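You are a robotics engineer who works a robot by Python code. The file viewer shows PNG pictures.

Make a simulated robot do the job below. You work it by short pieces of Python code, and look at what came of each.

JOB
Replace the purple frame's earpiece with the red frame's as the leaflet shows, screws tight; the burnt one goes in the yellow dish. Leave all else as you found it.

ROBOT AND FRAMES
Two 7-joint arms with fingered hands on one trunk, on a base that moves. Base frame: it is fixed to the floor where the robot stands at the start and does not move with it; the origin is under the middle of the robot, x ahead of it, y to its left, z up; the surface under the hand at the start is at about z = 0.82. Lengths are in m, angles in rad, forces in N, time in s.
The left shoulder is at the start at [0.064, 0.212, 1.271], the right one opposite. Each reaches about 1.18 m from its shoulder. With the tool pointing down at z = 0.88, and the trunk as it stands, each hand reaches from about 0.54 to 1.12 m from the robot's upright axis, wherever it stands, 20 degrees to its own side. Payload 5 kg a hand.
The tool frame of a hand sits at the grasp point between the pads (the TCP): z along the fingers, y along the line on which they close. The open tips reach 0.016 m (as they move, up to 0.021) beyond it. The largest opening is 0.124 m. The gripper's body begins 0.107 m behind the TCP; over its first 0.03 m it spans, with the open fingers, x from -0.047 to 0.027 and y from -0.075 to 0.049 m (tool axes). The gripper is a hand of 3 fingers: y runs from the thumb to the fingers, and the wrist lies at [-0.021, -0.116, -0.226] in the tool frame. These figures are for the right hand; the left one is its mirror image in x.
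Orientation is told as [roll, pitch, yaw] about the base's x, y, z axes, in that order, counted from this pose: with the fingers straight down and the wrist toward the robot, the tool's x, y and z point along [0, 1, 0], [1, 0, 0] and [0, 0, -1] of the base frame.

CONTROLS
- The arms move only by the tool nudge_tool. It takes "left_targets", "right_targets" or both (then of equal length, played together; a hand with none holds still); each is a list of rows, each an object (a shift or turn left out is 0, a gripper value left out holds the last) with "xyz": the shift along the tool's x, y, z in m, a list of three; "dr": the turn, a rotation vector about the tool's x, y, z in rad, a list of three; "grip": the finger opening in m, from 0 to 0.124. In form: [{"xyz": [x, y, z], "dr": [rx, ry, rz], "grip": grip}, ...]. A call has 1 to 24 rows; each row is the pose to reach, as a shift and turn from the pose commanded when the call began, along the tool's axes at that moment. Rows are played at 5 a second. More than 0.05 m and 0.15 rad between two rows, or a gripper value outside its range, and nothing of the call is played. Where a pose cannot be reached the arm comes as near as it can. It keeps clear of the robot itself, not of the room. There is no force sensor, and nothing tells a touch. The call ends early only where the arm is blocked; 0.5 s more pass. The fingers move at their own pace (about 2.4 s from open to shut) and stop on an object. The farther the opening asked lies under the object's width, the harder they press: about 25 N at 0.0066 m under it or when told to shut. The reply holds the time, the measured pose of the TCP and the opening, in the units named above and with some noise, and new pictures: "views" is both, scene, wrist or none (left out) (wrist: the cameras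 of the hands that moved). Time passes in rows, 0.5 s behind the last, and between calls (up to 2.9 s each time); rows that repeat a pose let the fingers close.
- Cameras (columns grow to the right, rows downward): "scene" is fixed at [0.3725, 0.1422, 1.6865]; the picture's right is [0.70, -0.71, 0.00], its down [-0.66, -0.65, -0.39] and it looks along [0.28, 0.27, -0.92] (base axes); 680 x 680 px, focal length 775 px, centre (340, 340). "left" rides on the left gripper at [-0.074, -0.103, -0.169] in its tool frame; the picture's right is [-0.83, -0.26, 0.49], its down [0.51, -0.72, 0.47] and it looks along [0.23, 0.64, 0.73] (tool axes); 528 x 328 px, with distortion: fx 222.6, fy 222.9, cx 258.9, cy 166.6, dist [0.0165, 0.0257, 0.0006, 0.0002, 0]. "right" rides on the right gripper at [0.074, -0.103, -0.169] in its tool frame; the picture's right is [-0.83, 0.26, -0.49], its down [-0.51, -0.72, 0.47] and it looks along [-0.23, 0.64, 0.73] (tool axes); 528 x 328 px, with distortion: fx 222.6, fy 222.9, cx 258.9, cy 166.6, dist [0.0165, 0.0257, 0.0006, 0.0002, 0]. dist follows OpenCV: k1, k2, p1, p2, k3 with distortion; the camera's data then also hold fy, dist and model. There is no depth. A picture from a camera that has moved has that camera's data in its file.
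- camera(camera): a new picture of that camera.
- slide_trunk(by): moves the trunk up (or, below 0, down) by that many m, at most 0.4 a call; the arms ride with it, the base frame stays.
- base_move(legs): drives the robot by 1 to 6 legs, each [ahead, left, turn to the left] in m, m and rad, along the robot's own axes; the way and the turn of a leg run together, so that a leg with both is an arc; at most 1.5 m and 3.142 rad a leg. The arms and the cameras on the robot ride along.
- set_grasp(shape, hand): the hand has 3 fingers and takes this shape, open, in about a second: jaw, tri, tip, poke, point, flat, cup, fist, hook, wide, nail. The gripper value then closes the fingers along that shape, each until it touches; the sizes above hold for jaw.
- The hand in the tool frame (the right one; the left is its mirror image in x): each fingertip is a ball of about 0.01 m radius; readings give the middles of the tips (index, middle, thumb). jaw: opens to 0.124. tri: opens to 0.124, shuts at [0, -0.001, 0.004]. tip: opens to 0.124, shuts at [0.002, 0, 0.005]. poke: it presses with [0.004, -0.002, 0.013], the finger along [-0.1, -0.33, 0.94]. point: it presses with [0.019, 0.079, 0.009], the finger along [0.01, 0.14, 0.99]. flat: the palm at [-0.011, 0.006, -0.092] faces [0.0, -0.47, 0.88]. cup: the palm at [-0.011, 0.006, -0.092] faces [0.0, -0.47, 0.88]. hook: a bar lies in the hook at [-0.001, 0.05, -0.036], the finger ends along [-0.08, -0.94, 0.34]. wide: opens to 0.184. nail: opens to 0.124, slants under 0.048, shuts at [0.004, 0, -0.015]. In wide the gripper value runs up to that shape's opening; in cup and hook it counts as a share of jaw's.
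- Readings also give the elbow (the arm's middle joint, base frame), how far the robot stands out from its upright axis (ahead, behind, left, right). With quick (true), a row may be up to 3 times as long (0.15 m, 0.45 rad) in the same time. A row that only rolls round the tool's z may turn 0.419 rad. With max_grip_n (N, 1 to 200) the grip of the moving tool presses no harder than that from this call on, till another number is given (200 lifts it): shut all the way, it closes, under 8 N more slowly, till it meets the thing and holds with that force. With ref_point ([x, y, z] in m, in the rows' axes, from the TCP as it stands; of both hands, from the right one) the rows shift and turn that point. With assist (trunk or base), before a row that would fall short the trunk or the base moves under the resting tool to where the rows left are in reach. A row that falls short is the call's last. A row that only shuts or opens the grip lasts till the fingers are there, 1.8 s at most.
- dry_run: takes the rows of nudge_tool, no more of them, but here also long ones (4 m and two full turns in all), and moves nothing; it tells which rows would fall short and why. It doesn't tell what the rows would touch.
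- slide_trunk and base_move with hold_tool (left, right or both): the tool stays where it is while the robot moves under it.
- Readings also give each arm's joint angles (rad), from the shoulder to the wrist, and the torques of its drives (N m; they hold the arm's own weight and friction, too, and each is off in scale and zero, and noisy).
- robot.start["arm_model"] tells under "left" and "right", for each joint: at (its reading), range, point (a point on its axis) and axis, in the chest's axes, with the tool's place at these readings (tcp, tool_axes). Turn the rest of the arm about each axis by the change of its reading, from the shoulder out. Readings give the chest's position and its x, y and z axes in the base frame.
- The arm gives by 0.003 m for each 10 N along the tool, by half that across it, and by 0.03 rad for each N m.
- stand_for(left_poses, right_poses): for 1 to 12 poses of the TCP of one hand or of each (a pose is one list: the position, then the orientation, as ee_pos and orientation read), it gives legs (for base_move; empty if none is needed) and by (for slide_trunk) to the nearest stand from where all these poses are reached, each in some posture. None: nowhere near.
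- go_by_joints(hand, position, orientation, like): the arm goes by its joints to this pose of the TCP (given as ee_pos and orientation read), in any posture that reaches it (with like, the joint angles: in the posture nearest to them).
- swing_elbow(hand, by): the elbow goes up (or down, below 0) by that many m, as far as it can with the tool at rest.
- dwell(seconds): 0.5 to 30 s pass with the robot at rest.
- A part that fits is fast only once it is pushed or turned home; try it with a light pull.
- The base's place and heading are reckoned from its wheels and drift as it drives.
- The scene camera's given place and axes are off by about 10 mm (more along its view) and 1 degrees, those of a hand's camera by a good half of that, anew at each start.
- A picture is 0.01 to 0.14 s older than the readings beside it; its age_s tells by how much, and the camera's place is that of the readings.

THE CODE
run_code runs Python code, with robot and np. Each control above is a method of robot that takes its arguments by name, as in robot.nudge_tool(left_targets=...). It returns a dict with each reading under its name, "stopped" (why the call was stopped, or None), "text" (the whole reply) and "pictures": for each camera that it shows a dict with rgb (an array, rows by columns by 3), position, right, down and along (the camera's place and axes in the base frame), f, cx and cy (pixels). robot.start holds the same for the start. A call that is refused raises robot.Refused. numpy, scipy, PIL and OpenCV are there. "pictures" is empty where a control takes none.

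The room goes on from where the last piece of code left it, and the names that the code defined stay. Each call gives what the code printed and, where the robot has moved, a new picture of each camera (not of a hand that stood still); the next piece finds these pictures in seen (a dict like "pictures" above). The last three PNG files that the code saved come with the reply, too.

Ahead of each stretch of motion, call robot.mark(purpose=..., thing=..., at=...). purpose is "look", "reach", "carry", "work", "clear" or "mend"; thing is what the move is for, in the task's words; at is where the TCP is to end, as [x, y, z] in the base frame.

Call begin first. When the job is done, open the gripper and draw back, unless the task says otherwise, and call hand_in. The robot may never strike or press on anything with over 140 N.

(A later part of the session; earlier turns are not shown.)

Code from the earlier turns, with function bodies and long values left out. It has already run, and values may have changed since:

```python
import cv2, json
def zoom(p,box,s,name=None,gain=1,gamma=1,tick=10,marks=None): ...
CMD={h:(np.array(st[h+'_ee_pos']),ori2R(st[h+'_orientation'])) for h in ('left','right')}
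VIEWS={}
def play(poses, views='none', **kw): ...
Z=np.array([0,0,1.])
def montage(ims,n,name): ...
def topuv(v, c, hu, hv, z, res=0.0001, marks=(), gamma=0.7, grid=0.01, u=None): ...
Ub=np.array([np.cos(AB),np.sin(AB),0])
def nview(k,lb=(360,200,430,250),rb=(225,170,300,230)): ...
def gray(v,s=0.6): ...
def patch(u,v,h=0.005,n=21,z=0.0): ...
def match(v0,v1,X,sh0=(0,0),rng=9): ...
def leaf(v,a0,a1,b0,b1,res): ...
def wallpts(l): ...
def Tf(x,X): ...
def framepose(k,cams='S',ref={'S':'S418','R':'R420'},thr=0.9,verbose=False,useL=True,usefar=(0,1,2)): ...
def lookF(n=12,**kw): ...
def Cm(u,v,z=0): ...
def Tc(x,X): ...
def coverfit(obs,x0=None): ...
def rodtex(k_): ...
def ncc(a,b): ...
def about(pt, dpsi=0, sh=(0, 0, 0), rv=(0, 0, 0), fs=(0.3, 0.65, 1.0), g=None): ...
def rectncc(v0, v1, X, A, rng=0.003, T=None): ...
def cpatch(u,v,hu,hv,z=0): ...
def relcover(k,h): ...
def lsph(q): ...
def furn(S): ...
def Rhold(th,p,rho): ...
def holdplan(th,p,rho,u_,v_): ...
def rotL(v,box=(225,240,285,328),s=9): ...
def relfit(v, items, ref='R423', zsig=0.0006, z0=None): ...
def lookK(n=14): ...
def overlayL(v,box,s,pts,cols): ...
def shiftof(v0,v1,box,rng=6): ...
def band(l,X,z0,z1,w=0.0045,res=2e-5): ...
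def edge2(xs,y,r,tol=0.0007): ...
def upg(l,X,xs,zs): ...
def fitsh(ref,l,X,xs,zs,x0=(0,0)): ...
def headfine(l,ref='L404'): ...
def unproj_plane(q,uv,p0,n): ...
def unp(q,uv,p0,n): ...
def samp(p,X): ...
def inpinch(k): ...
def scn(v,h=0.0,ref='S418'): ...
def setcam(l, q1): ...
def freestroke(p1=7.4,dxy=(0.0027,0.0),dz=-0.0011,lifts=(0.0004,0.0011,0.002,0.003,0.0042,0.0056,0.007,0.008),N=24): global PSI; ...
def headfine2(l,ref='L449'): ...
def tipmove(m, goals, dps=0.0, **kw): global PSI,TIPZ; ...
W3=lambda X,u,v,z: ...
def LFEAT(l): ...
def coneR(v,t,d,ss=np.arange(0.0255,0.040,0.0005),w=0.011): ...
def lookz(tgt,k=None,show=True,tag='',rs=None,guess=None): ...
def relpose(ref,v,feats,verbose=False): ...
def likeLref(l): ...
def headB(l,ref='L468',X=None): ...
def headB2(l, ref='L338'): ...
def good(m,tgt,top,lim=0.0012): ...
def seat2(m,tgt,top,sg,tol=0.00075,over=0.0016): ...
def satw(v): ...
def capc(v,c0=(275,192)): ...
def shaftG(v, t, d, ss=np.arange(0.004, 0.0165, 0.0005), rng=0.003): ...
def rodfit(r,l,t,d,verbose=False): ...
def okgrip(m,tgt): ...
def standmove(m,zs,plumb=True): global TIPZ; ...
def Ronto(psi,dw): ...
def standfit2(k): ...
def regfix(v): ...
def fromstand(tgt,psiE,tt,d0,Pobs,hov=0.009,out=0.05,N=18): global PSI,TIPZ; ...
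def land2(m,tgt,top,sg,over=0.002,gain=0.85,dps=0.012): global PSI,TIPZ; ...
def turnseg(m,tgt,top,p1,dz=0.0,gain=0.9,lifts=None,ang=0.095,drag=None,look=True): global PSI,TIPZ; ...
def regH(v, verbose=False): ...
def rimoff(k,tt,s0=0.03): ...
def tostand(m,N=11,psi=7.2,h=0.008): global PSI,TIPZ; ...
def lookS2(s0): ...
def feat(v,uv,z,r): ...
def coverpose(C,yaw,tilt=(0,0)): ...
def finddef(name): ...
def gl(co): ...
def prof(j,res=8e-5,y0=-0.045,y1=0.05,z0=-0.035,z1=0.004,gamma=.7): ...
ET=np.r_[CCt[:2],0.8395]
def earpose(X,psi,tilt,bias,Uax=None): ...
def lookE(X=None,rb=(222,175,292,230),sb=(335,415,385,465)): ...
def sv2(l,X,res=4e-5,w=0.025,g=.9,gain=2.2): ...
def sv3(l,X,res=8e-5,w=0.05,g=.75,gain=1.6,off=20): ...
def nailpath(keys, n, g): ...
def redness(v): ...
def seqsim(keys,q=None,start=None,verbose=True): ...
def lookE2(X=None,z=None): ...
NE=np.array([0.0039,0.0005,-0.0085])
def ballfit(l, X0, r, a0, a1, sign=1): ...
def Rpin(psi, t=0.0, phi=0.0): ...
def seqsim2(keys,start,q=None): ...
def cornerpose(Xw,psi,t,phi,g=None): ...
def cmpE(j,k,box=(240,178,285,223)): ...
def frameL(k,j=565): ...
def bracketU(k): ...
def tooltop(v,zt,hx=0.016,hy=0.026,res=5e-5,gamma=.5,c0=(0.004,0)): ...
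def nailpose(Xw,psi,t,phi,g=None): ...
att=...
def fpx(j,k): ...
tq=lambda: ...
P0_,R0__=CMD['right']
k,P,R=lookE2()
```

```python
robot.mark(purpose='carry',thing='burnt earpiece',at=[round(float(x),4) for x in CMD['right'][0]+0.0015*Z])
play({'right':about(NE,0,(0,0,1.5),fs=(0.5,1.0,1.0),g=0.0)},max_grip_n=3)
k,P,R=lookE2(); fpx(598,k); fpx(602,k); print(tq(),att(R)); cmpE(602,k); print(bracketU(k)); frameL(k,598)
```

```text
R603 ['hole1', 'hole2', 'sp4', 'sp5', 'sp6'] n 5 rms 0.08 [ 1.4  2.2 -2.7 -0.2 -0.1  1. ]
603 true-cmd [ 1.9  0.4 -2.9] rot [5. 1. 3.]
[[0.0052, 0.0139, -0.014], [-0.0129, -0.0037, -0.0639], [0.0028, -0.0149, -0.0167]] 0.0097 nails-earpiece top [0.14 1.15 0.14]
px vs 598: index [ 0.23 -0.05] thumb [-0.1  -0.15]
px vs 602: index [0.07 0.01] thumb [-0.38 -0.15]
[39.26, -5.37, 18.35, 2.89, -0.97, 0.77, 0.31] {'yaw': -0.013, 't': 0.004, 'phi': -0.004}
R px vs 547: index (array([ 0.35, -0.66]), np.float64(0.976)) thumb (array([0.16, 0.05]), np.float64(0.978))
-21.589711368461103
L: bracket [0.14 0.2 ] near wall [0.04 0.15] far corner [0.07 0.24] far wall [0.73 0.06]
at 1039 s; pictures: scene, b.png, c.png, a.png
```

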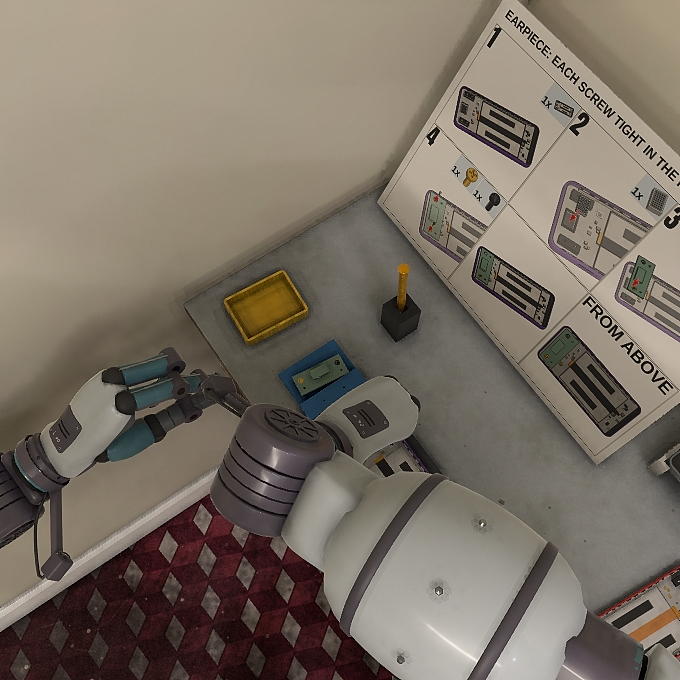

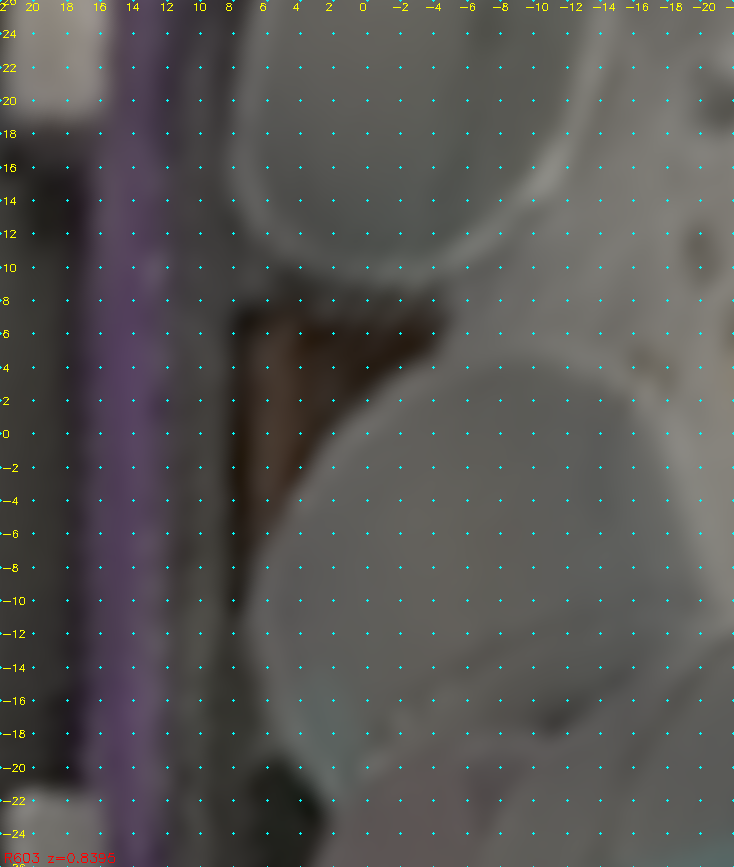

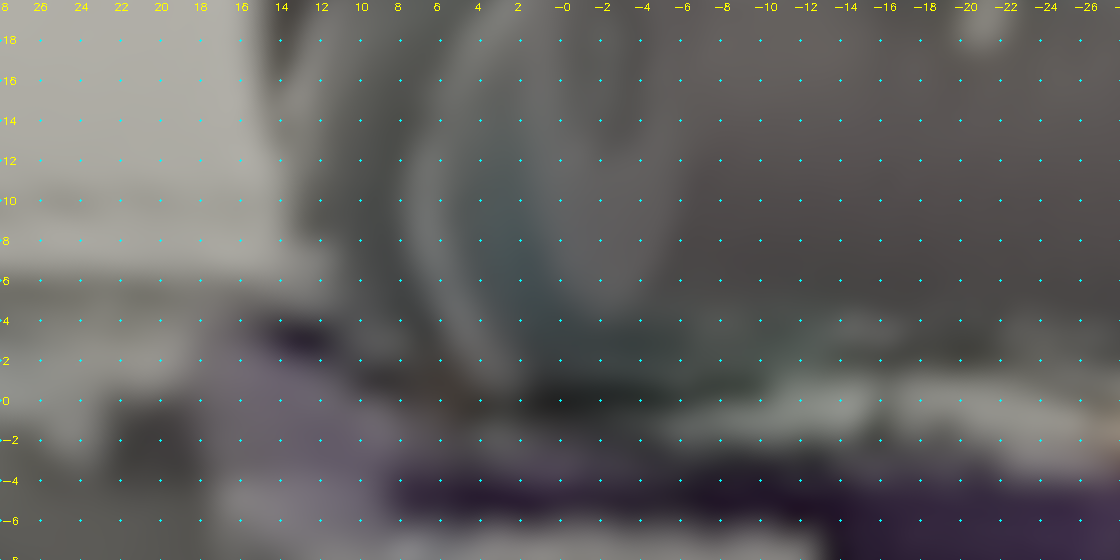

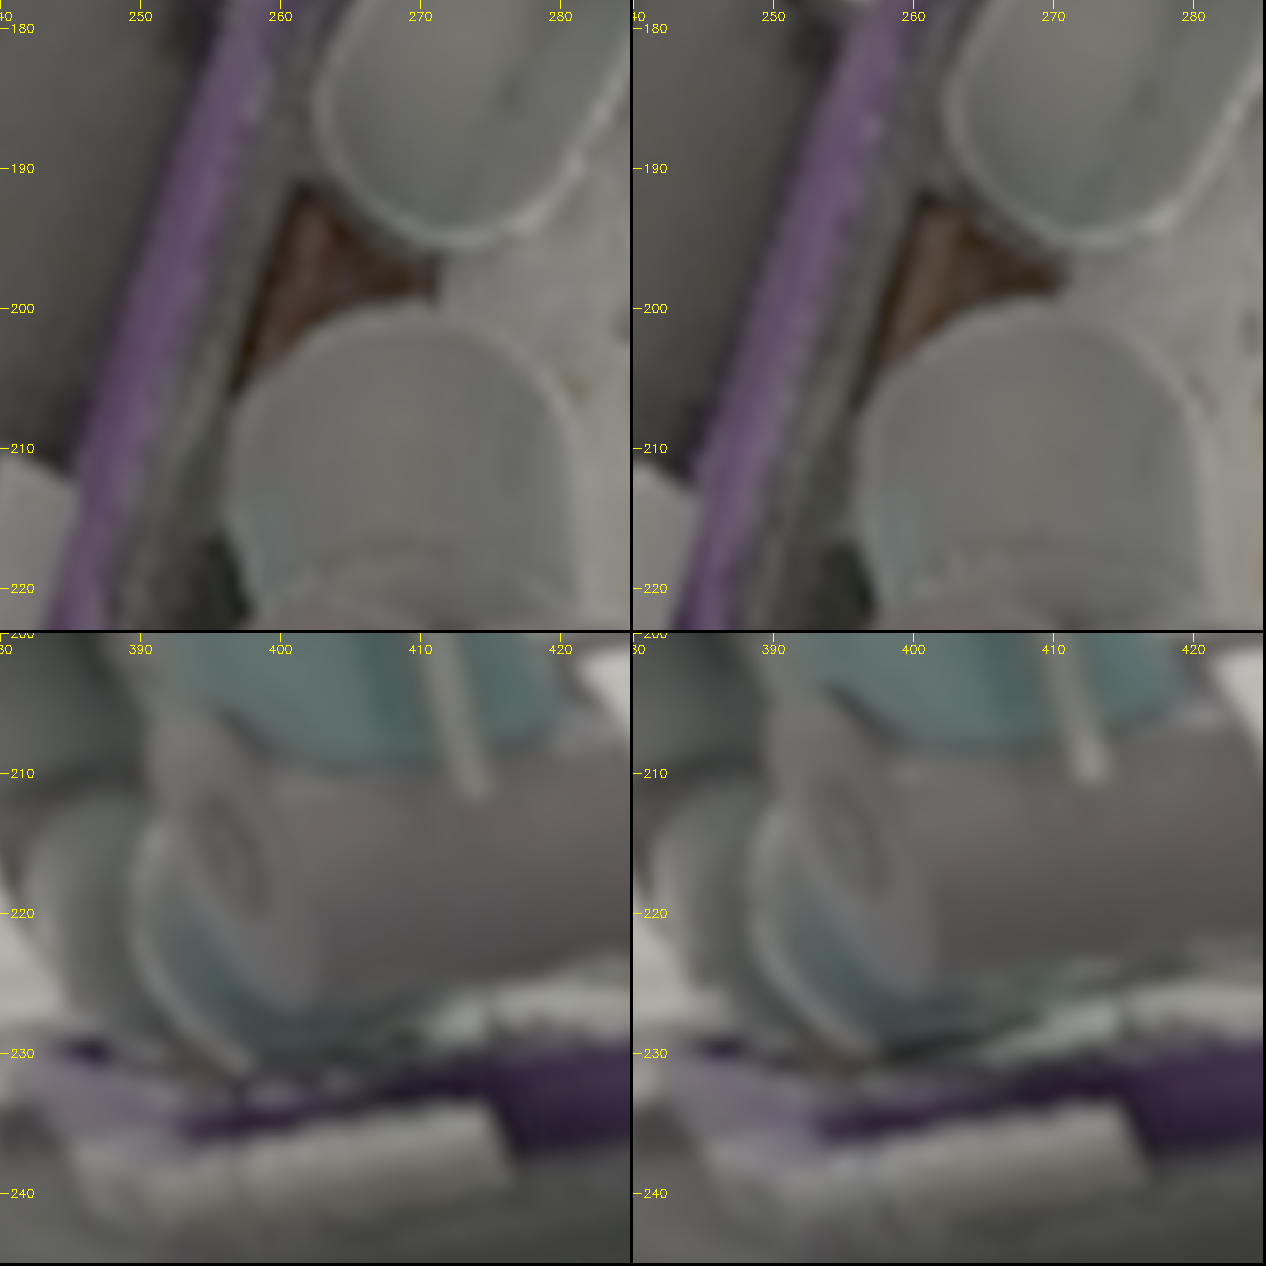

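```python
def enh(im,lo=15,hi=110): return (np.clip((im.astype(float)-lo)/(hi-lo),0,1)*255).astype(np.uint8)
def etop(k,X=None,hu=0.013,hv=0.011):
    X=ET if X is None else X
    im=topuv('R%d'%k,X,hu,hv,X[2]+0.0009,res=4e-5,u=Ub,grid=None,gamma=1.0); im=enh(im,8,70)
    for a in np.arange(-12,13,2):
        r=int((hu*1e3-a)/0.04); cv2.putText(im,'%d'%a,(2,r+4),0,.4,(255,255,0),1)
        for b in np.arange(-10,11,2): cv2.circle(im,(int((hv*1e3-b)/0.04),r),1,(0,255,255),-1)
    return im
montage([etop(k) for k in (578,590,598,599,602,603)],3,'a.png')
montage([enh(np.array(zoom(VIEWS['L%d'%i],(384,220,416,238),18,gamma=1.0)),10,110) for i in (578,590,598,599,602,603)],3,'b.png')
```

```text
at 1039 s; pictures: a.png, b.png
```

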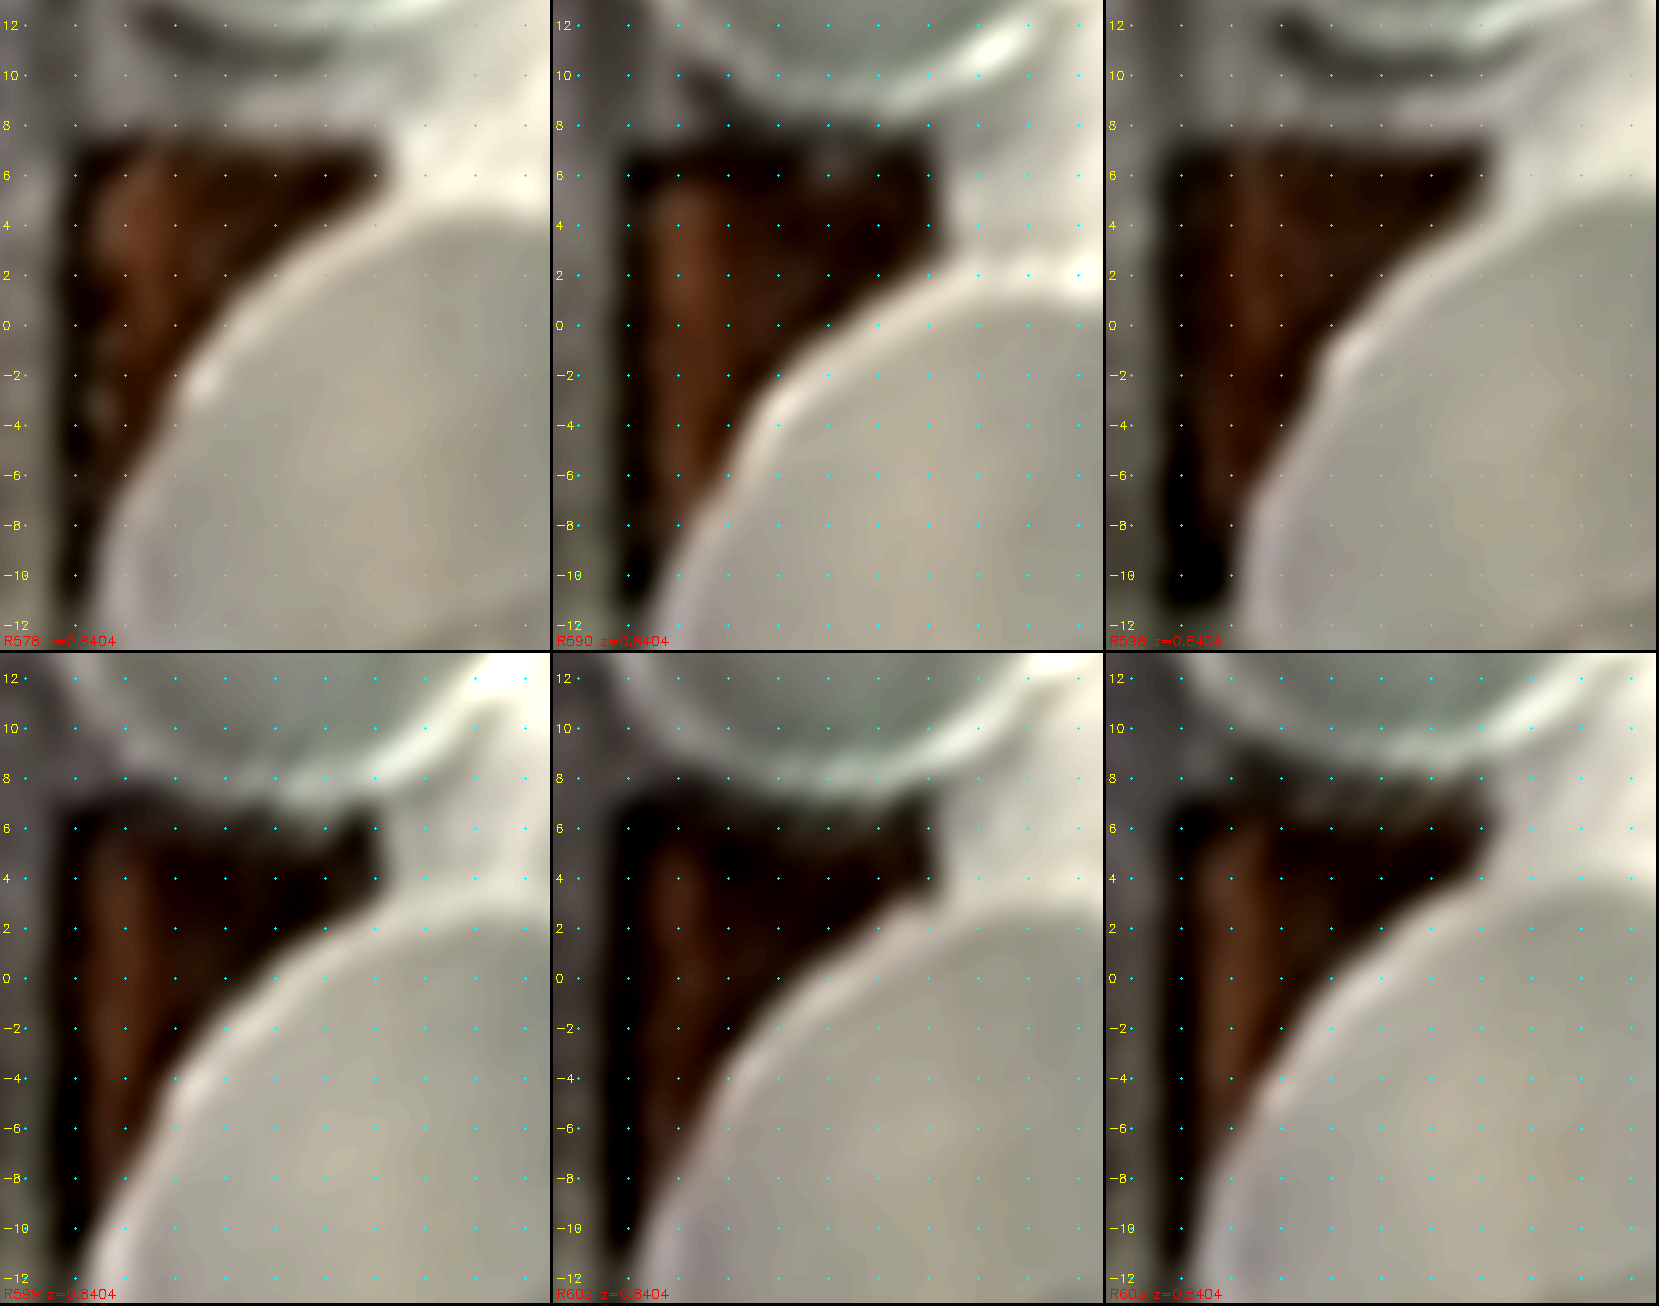

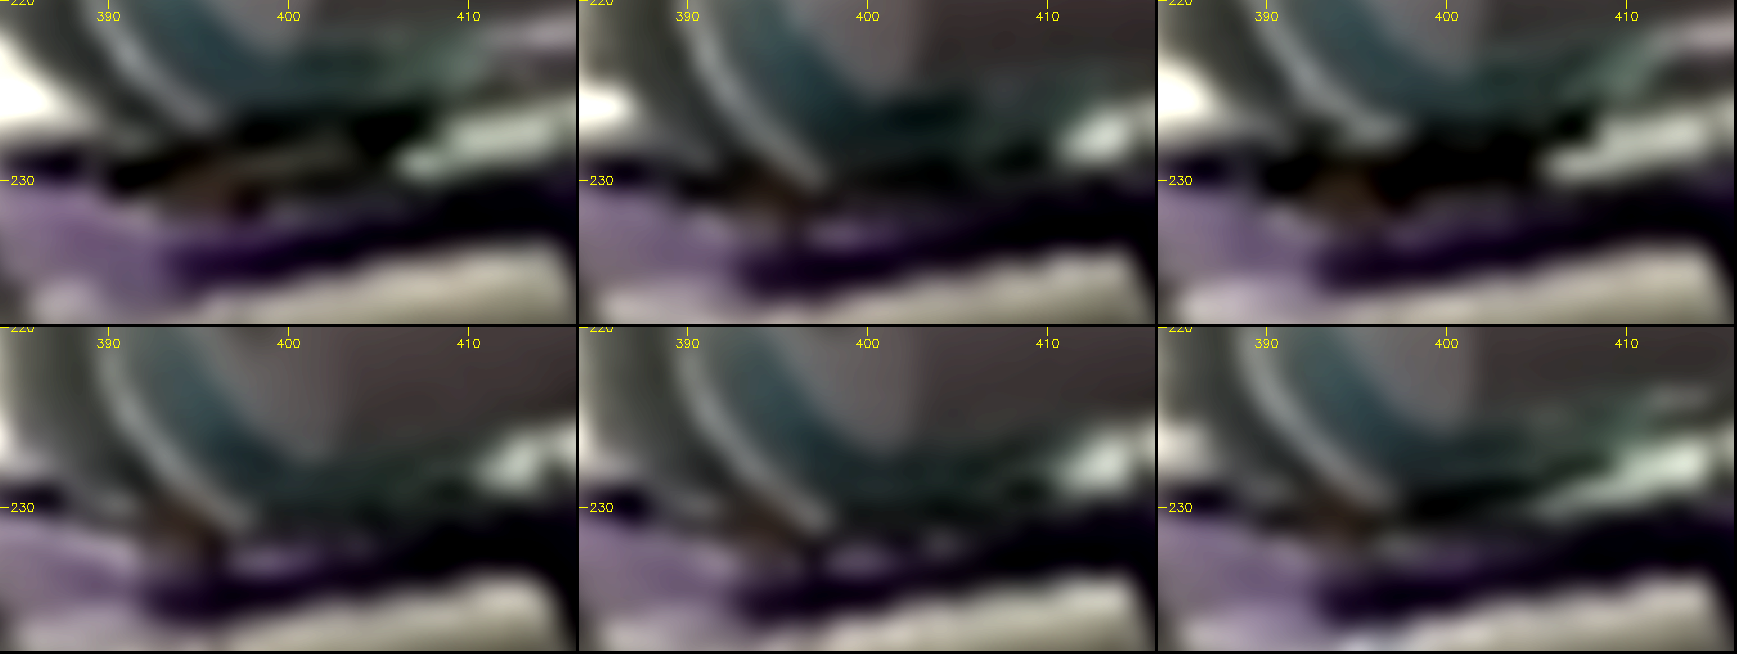

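```python
robot.mark(purpose='work',thing='burnt earpiece',at=[round(float(x),4) for x in CMD['right'][0]-0.003*Z])
play({'right':about(NE,0,(0.5,0,-3.2),fs=(0.6,1.0),g=0.0)},max_grip_n=3)
k,P,R=lookE2(); fpx(598,k); print(tq(),att(R)); frameL(k,598)
montage([etop(i) for i in (602,k)],2,'a.png')
```

```text
R604 ['hole1', 'hole2', 'sp4', 'sp5', 'sp6'] n 5 rms 0.07 [ 1.3  2.2 -3.1 -0.2 -0.1  1. ]
604 true-cmd [ 2.1 -0.1 -0.7] rot [5. 0. 3.]
[[0.0047, 0.0132, -0.0143], [-0.0129, -0.0037, -0.0639], [0.003, -0.0154, -0.0164]] 0.0092 nails-earpiece top [ 0.95  0.73 -0.87]
px vs 598: index [ 0.22 -0.08] thumb [-0.19 -0.08]
[36.66, -4.06, 16.26, 1.9, -0.28, 0.18, 0.42] {'yaw': -0.012, 't': 0.005, 'phi': -0.005}
L: bracket [0.12 0.28] near wall [0.11 0.17] far corner [-0.13  0.35] far wall [0.86 0.08]
at 1039 s; pictures: scene, b.png, c.png, a.png
```

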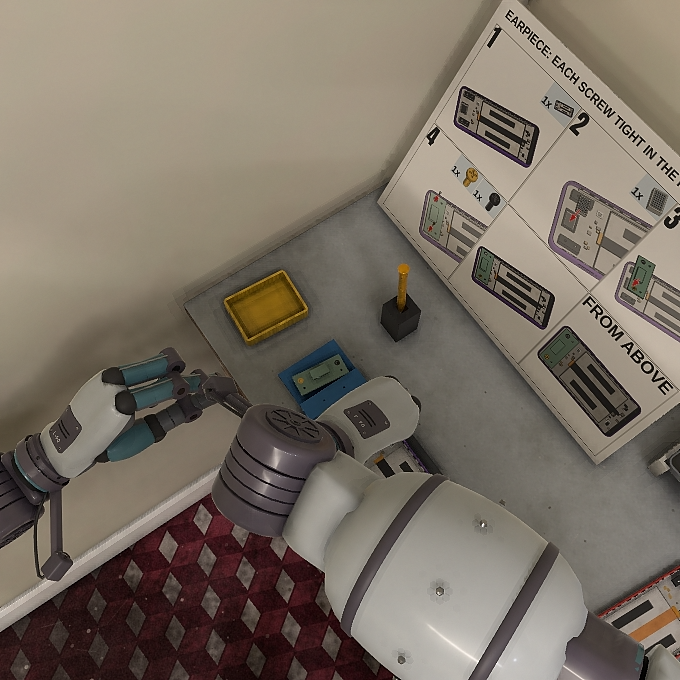

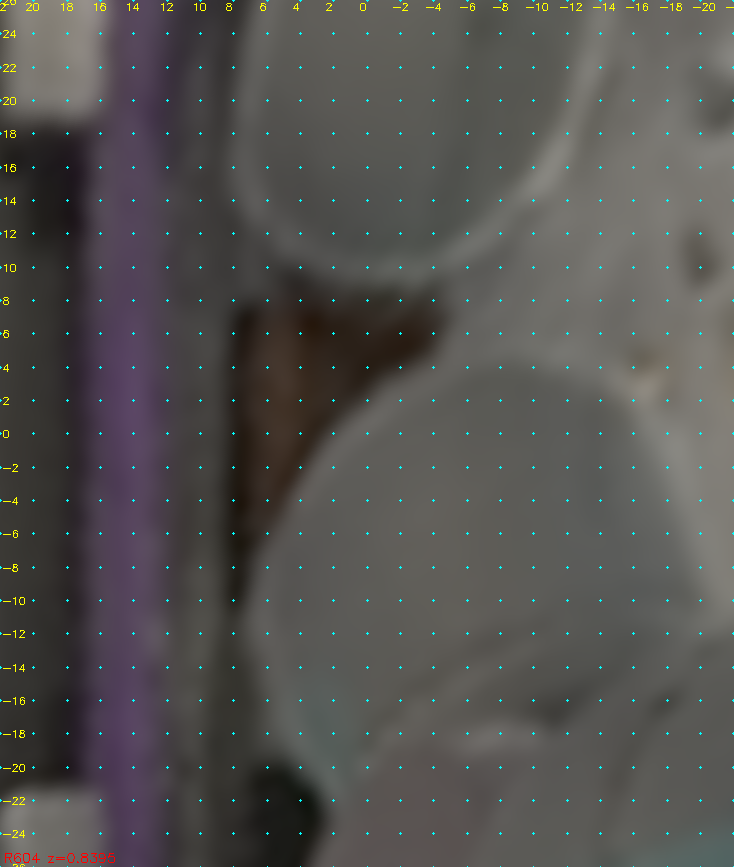

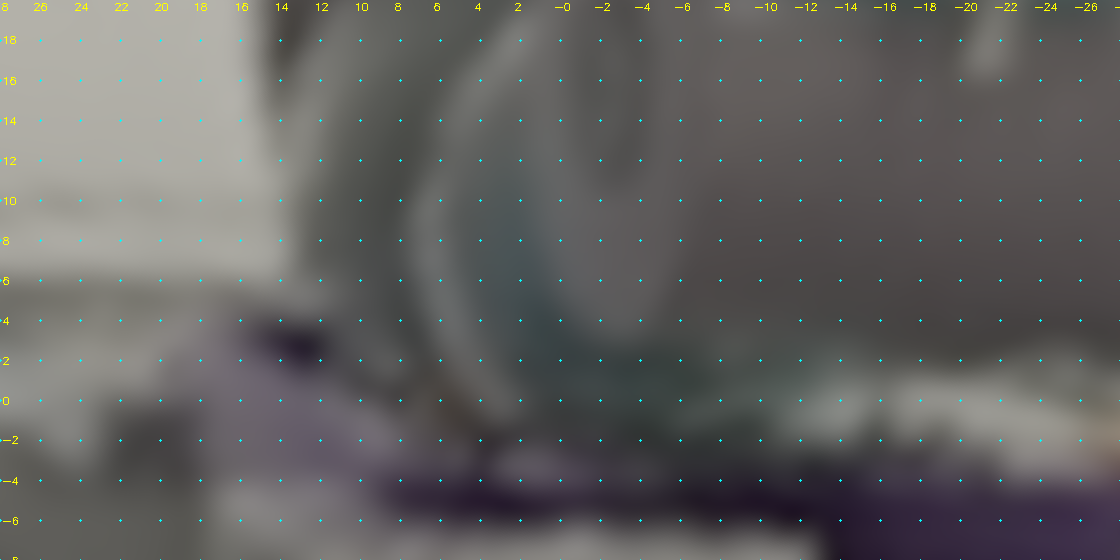

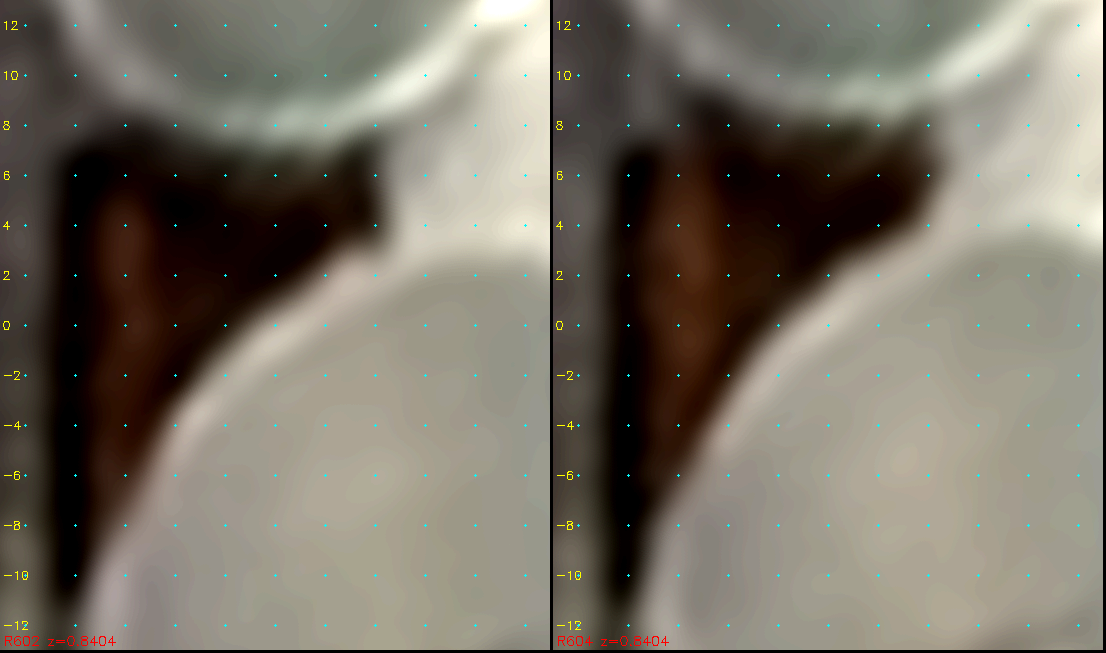

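```python
play({'right':about(NE,0,(-1.5,0.2,-0.5),fs=(0.6,1.0),g=0.0)},max_grip_n=3)
k,P,R=lookE2(); fpx(598,k); print(tq(),att(R)); frameL(k,598)
montage([etop(i) for i in (602,k)],2,'a.png')
```

```text
R605 ['hole1', 'hole2', 'sp4', 'sp5', 'sp6'] n 5 rms 0.04 [ 1.2  2.5 -3.1 -0.2 -0.   0.6]
605 true-cmd [ 3.3 -0.3 -0.4] rot [ 6. -1.  2.]
[[0.0049, 0.0148, -0.0151], [-0.0129, -0.0037, -0.0639], [0.003, -0.0154, -0.0164]] 0.0093 nails-earpiece top [ 0.68  0.93 -1.08]
px vs 598: index [ 0.29 -0.23] thumb [-0.03 -0.15]
[35.1, -5.82, 15.53, 2.41, -0.31, 0.14, 0.28] {'yaw': -0.013, 't': 0.006, 'phi': -0.006}
L: bracket [-0.17  0.36] near wall [-0.44  0.21] far corner [-0.27  0.36] far wall [0.65 0.07]
at 1040 s; pictures: scene, b.png, c.png, a.png
```

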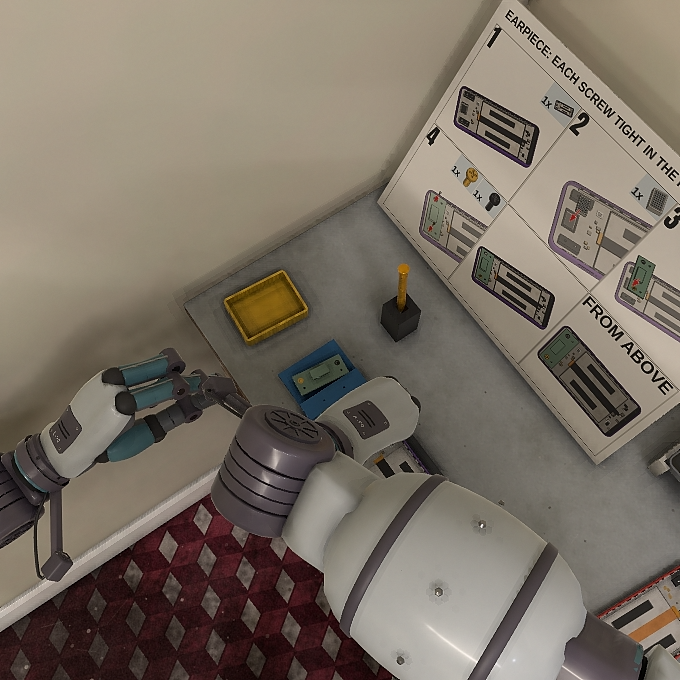

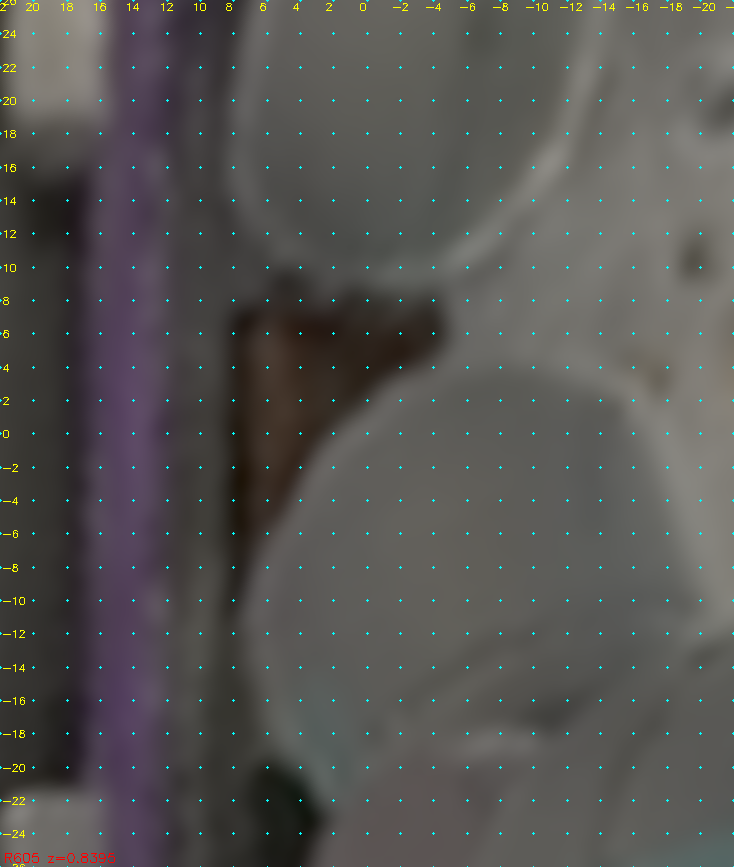

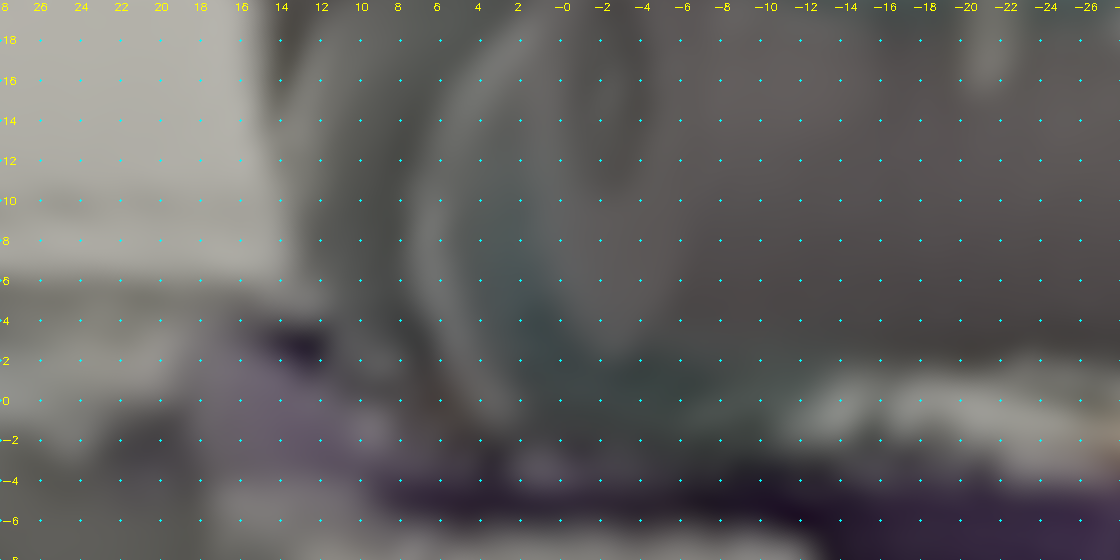

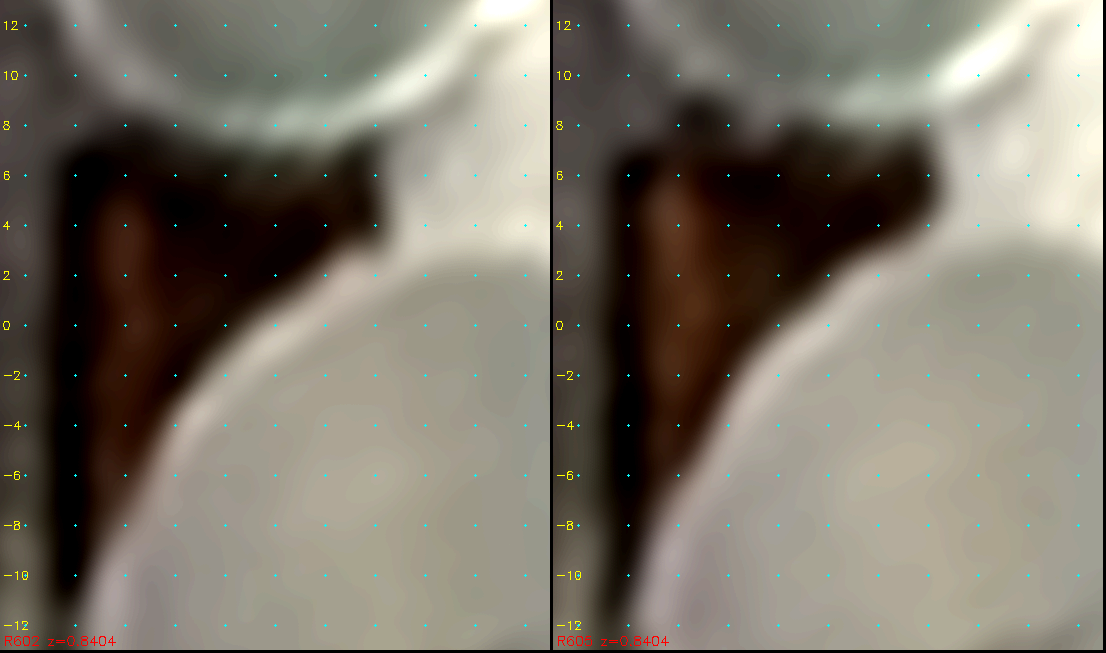

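```python
P0_,R0__=CMD['right']; play({'right':[(P0_,R0__,0.0)]*3},max_grip_n=5)
k,P,R=lookE2(); fpx(598,k); fpx(605,k); print(tq(),att(R)); frameL(k,598)
montage([etop(i) for i in (605,k)],2,'a.png')
```

```text
R606 ['hole1', 'hole2', 'sp2', 'sp4', 'sp6'] n 5 rms 0.14 [ 1.7  2.6 -3.2 -0.3 -0.4  0.5]
606 true-cmd [ 3.1 -0.2 -0.2] rot [4. 2. 3.]
[[0.0049, 0.0148, -0.0151], [-0.0121, -0.0024, -0.0684], [0.003, -0.0154, -0.0164]] 0.0093 nails-earpiece top [ 0.47  1.   -0.9 ]
px vs 598: index [ 0.29 -0.72] thumb [ 0.02 -0.37]
px vs 605: index [-0.1  -0.28] thumb [ 0.04 -0.19]
[34.94, -4.22, 15.85, 3.58, 0.03, -0.03, 0.3] {'yaw': -0.013, 't': 0.004, 'phi': -0.003}
L: bracket [-0.24  0.43] near wall [-0.43  0.21] far corner [-0.42  0.45] far wall [0.74 0.14]
at 1041 s; pictures: scene, b.png, c.png, a.png
```

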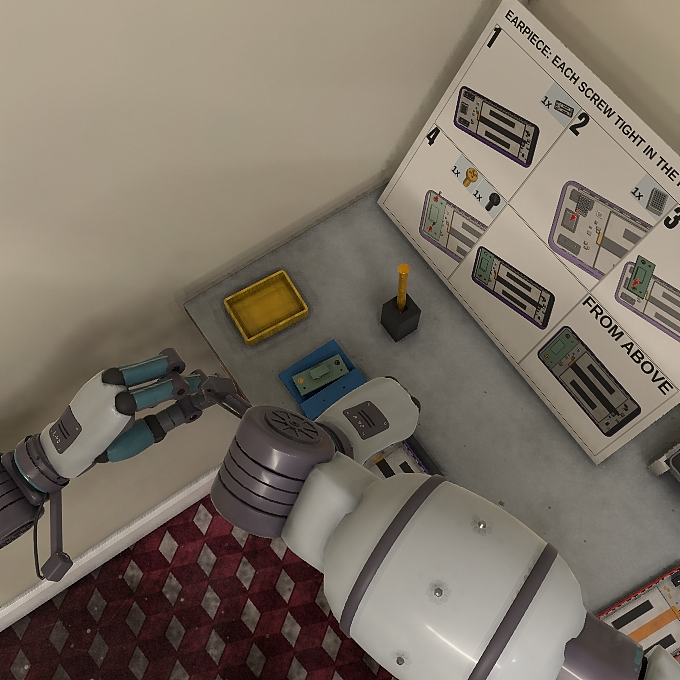

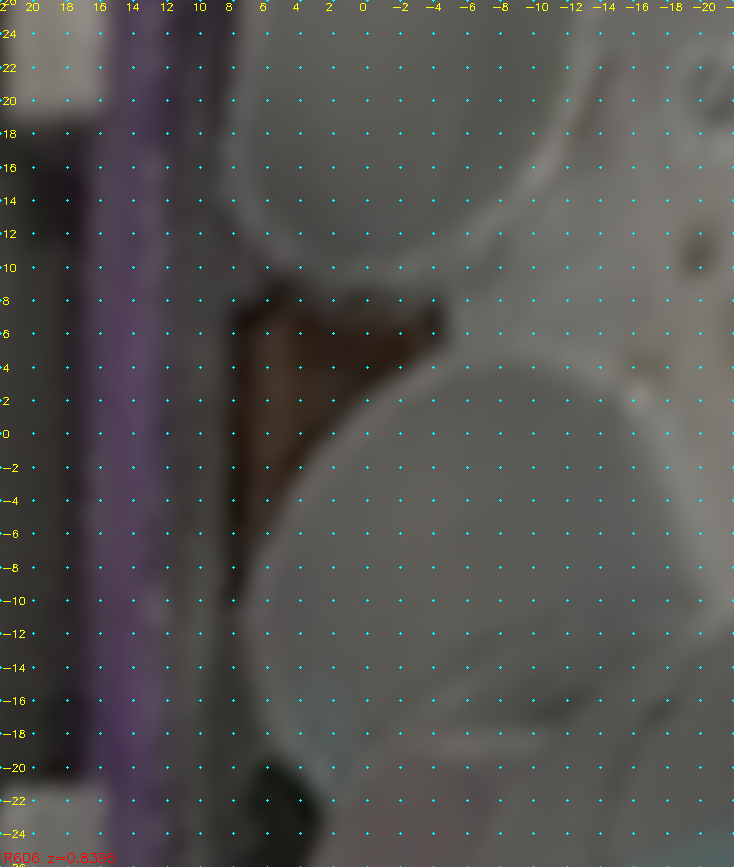

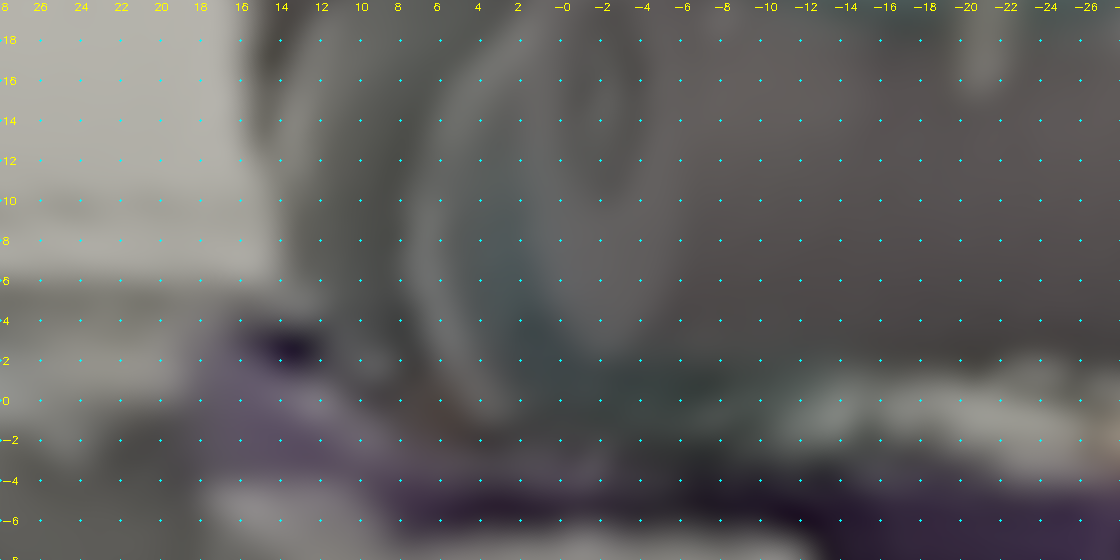

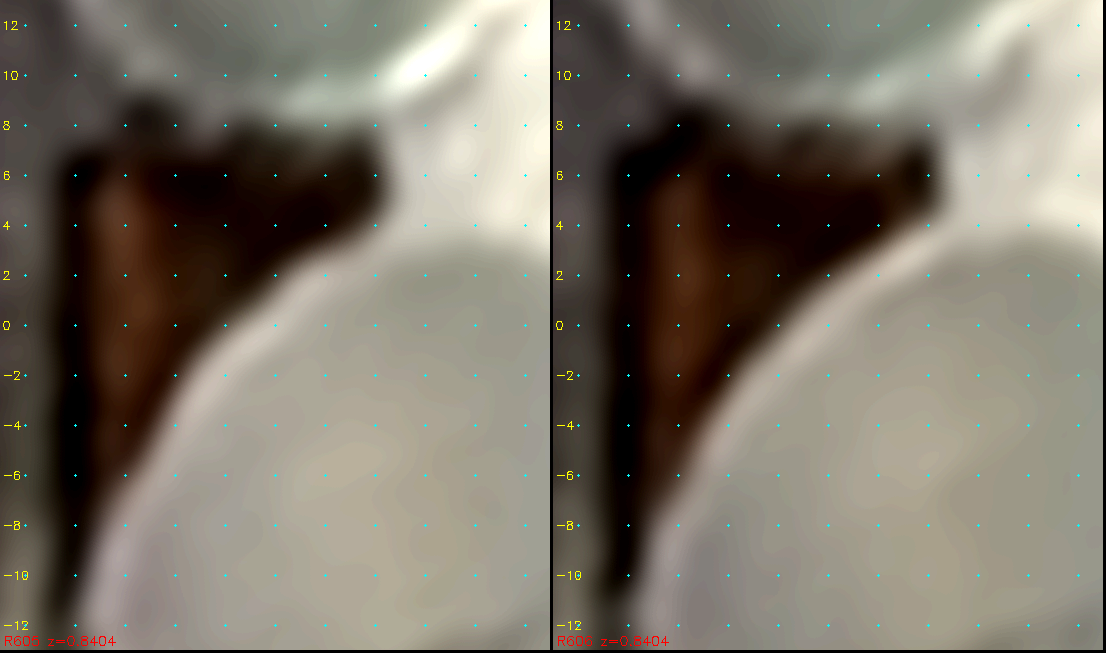

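```python
robot.mark(purpose='carry',thing='burnt earpiece',at=[round(float(x),4) for x in CMD['right'][0]+0.004*Z])
play({'right':about(NE,0,(1.0,0,4.2),fs=(0.3,0.55,0.8,1.0),g=0.0)},max_grip_n=5)
k,P,R=lookE2(); fpx(598,k); fpx(606,k); print(tq(),att(R)); frameL(k,598)
montage([etop(i) for i in (606,k)],2,'a.png')
```

```text
R607 ['hole1', 'hole2', 'sp4', 'sp5', 'sp6'] n 5 rms 0.07 [ 0.6  2.6 -2.9 -0.2 -0.1  0.9]
607 true-cmd [ 1.8 -0.1 -3.2] rot [0. 5. 2.]
[[0.0055, 0.0154, -0.0148], [-0.0128, -0.0041, -0.0668], [0.0032, -0.0147, -0.0156]] 0.0087 nails-earpiece top [0.14 0.89 0.27]
px vs 598: index [ 0.28 -0.1 ] thumb [-0.42 -0.47]
px vs 606: index [0.17 0.33] thumb [-0.41 -0.1 ]
[39.83, -4.36, 18.91, 3.16, -0.98, 0.54, 0.35] {'yaw': -0.014, 't': 0.001, 'phi': 0.001}
L: bracket [0.18 0.32] near wall [0.15 0.25] far corner [-0.15  0.36] far wall [0.72 0.12]
at 1042 s; pictures: scene, b.png, c.png, a.png
```

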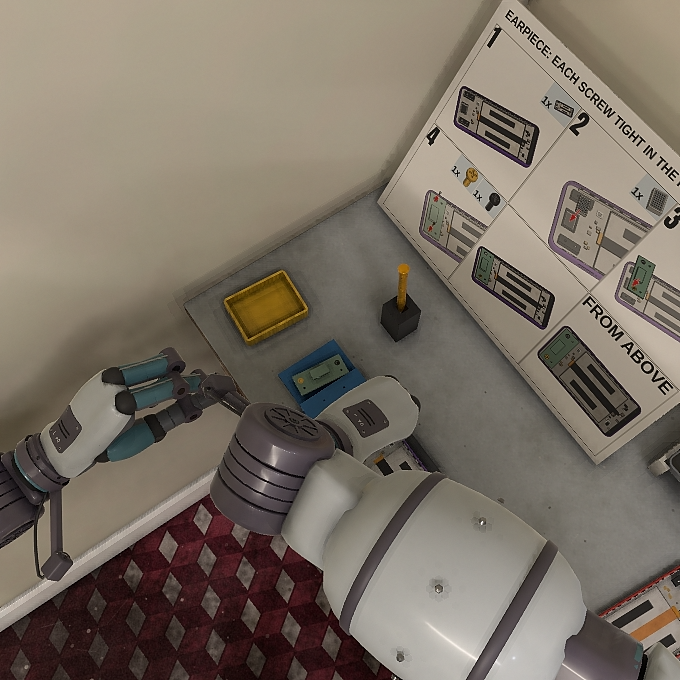

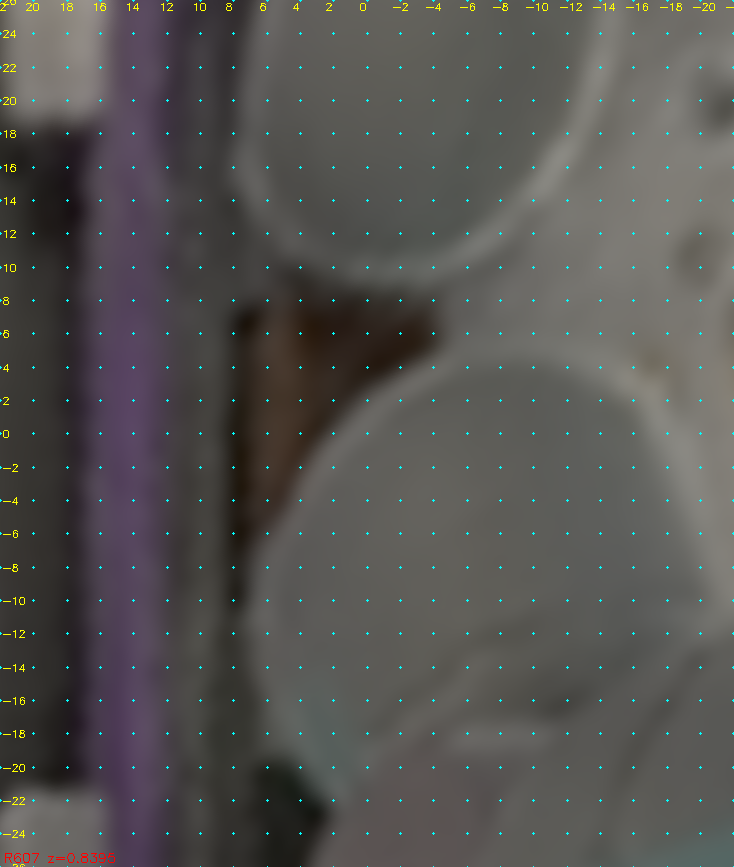

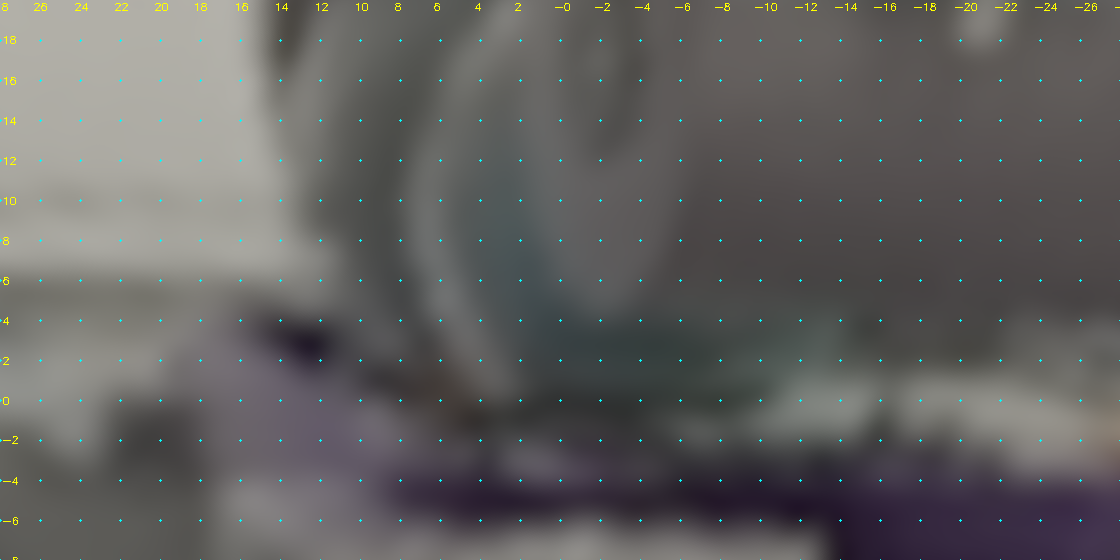

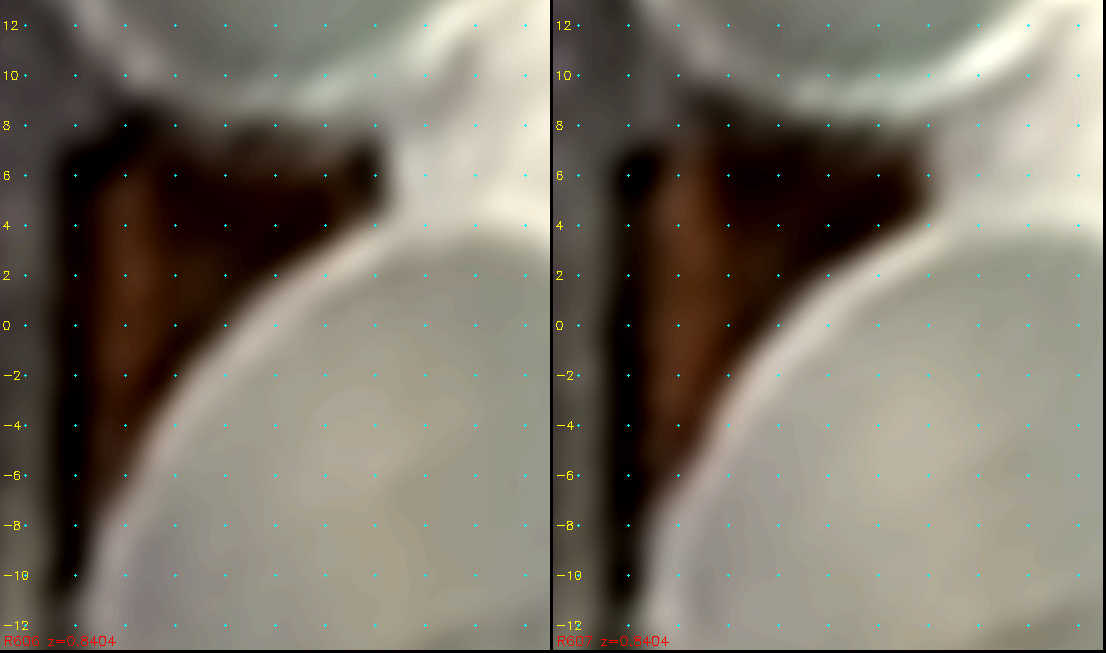

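```python
play({'right':about(NE,0,(0,0,2.5),fs=(0.35,0.7,1.0),g=0.0)},max_grip_n=5)
k,P,R=lookE2(); fpx(598,k); fpx(607,k); print(tq(),att(R)); frameL(k,598)
montage([etop(i) for i in (607,k)],2,'a.png')
```

```text
R608 ['hole1', 'hole2', 'sp4', 'sp5', 'sp6'] n 5 rms 0.04 [ 1.4  2.7 -4.  -0.1  0.1  0. ]
608 true-cmd [ 1.8  0.1 -2.9] rot [0. 5. 1.]
[[0.0055, 0.0154, -0.0148], [-0.0137, -0.0033, -0.065], [0.0032, -0.0147, -0.0156]] 0.0087 nails-earpiece top [0.16 1.04 3.12]
px vs 598: index [0.11 0.16] thumb [-0.35 -0.47]
px vs 607: index [-0.1   0.14] thumb [0.05 0.02]
[40.37, -3.63, 19.21, 3.84, -0.81, 0.54, 0.15] {'yaw': -0.014, 't': 0.001, 'phi': 0.001}
L: bracket [0.14 0.26] near wall [-0.07  0.11] far corner [-0.2   0.12] far wall [0.1  0.05]
at 1043 s; pictures: scene, right, b.png, c.png, a.png
```

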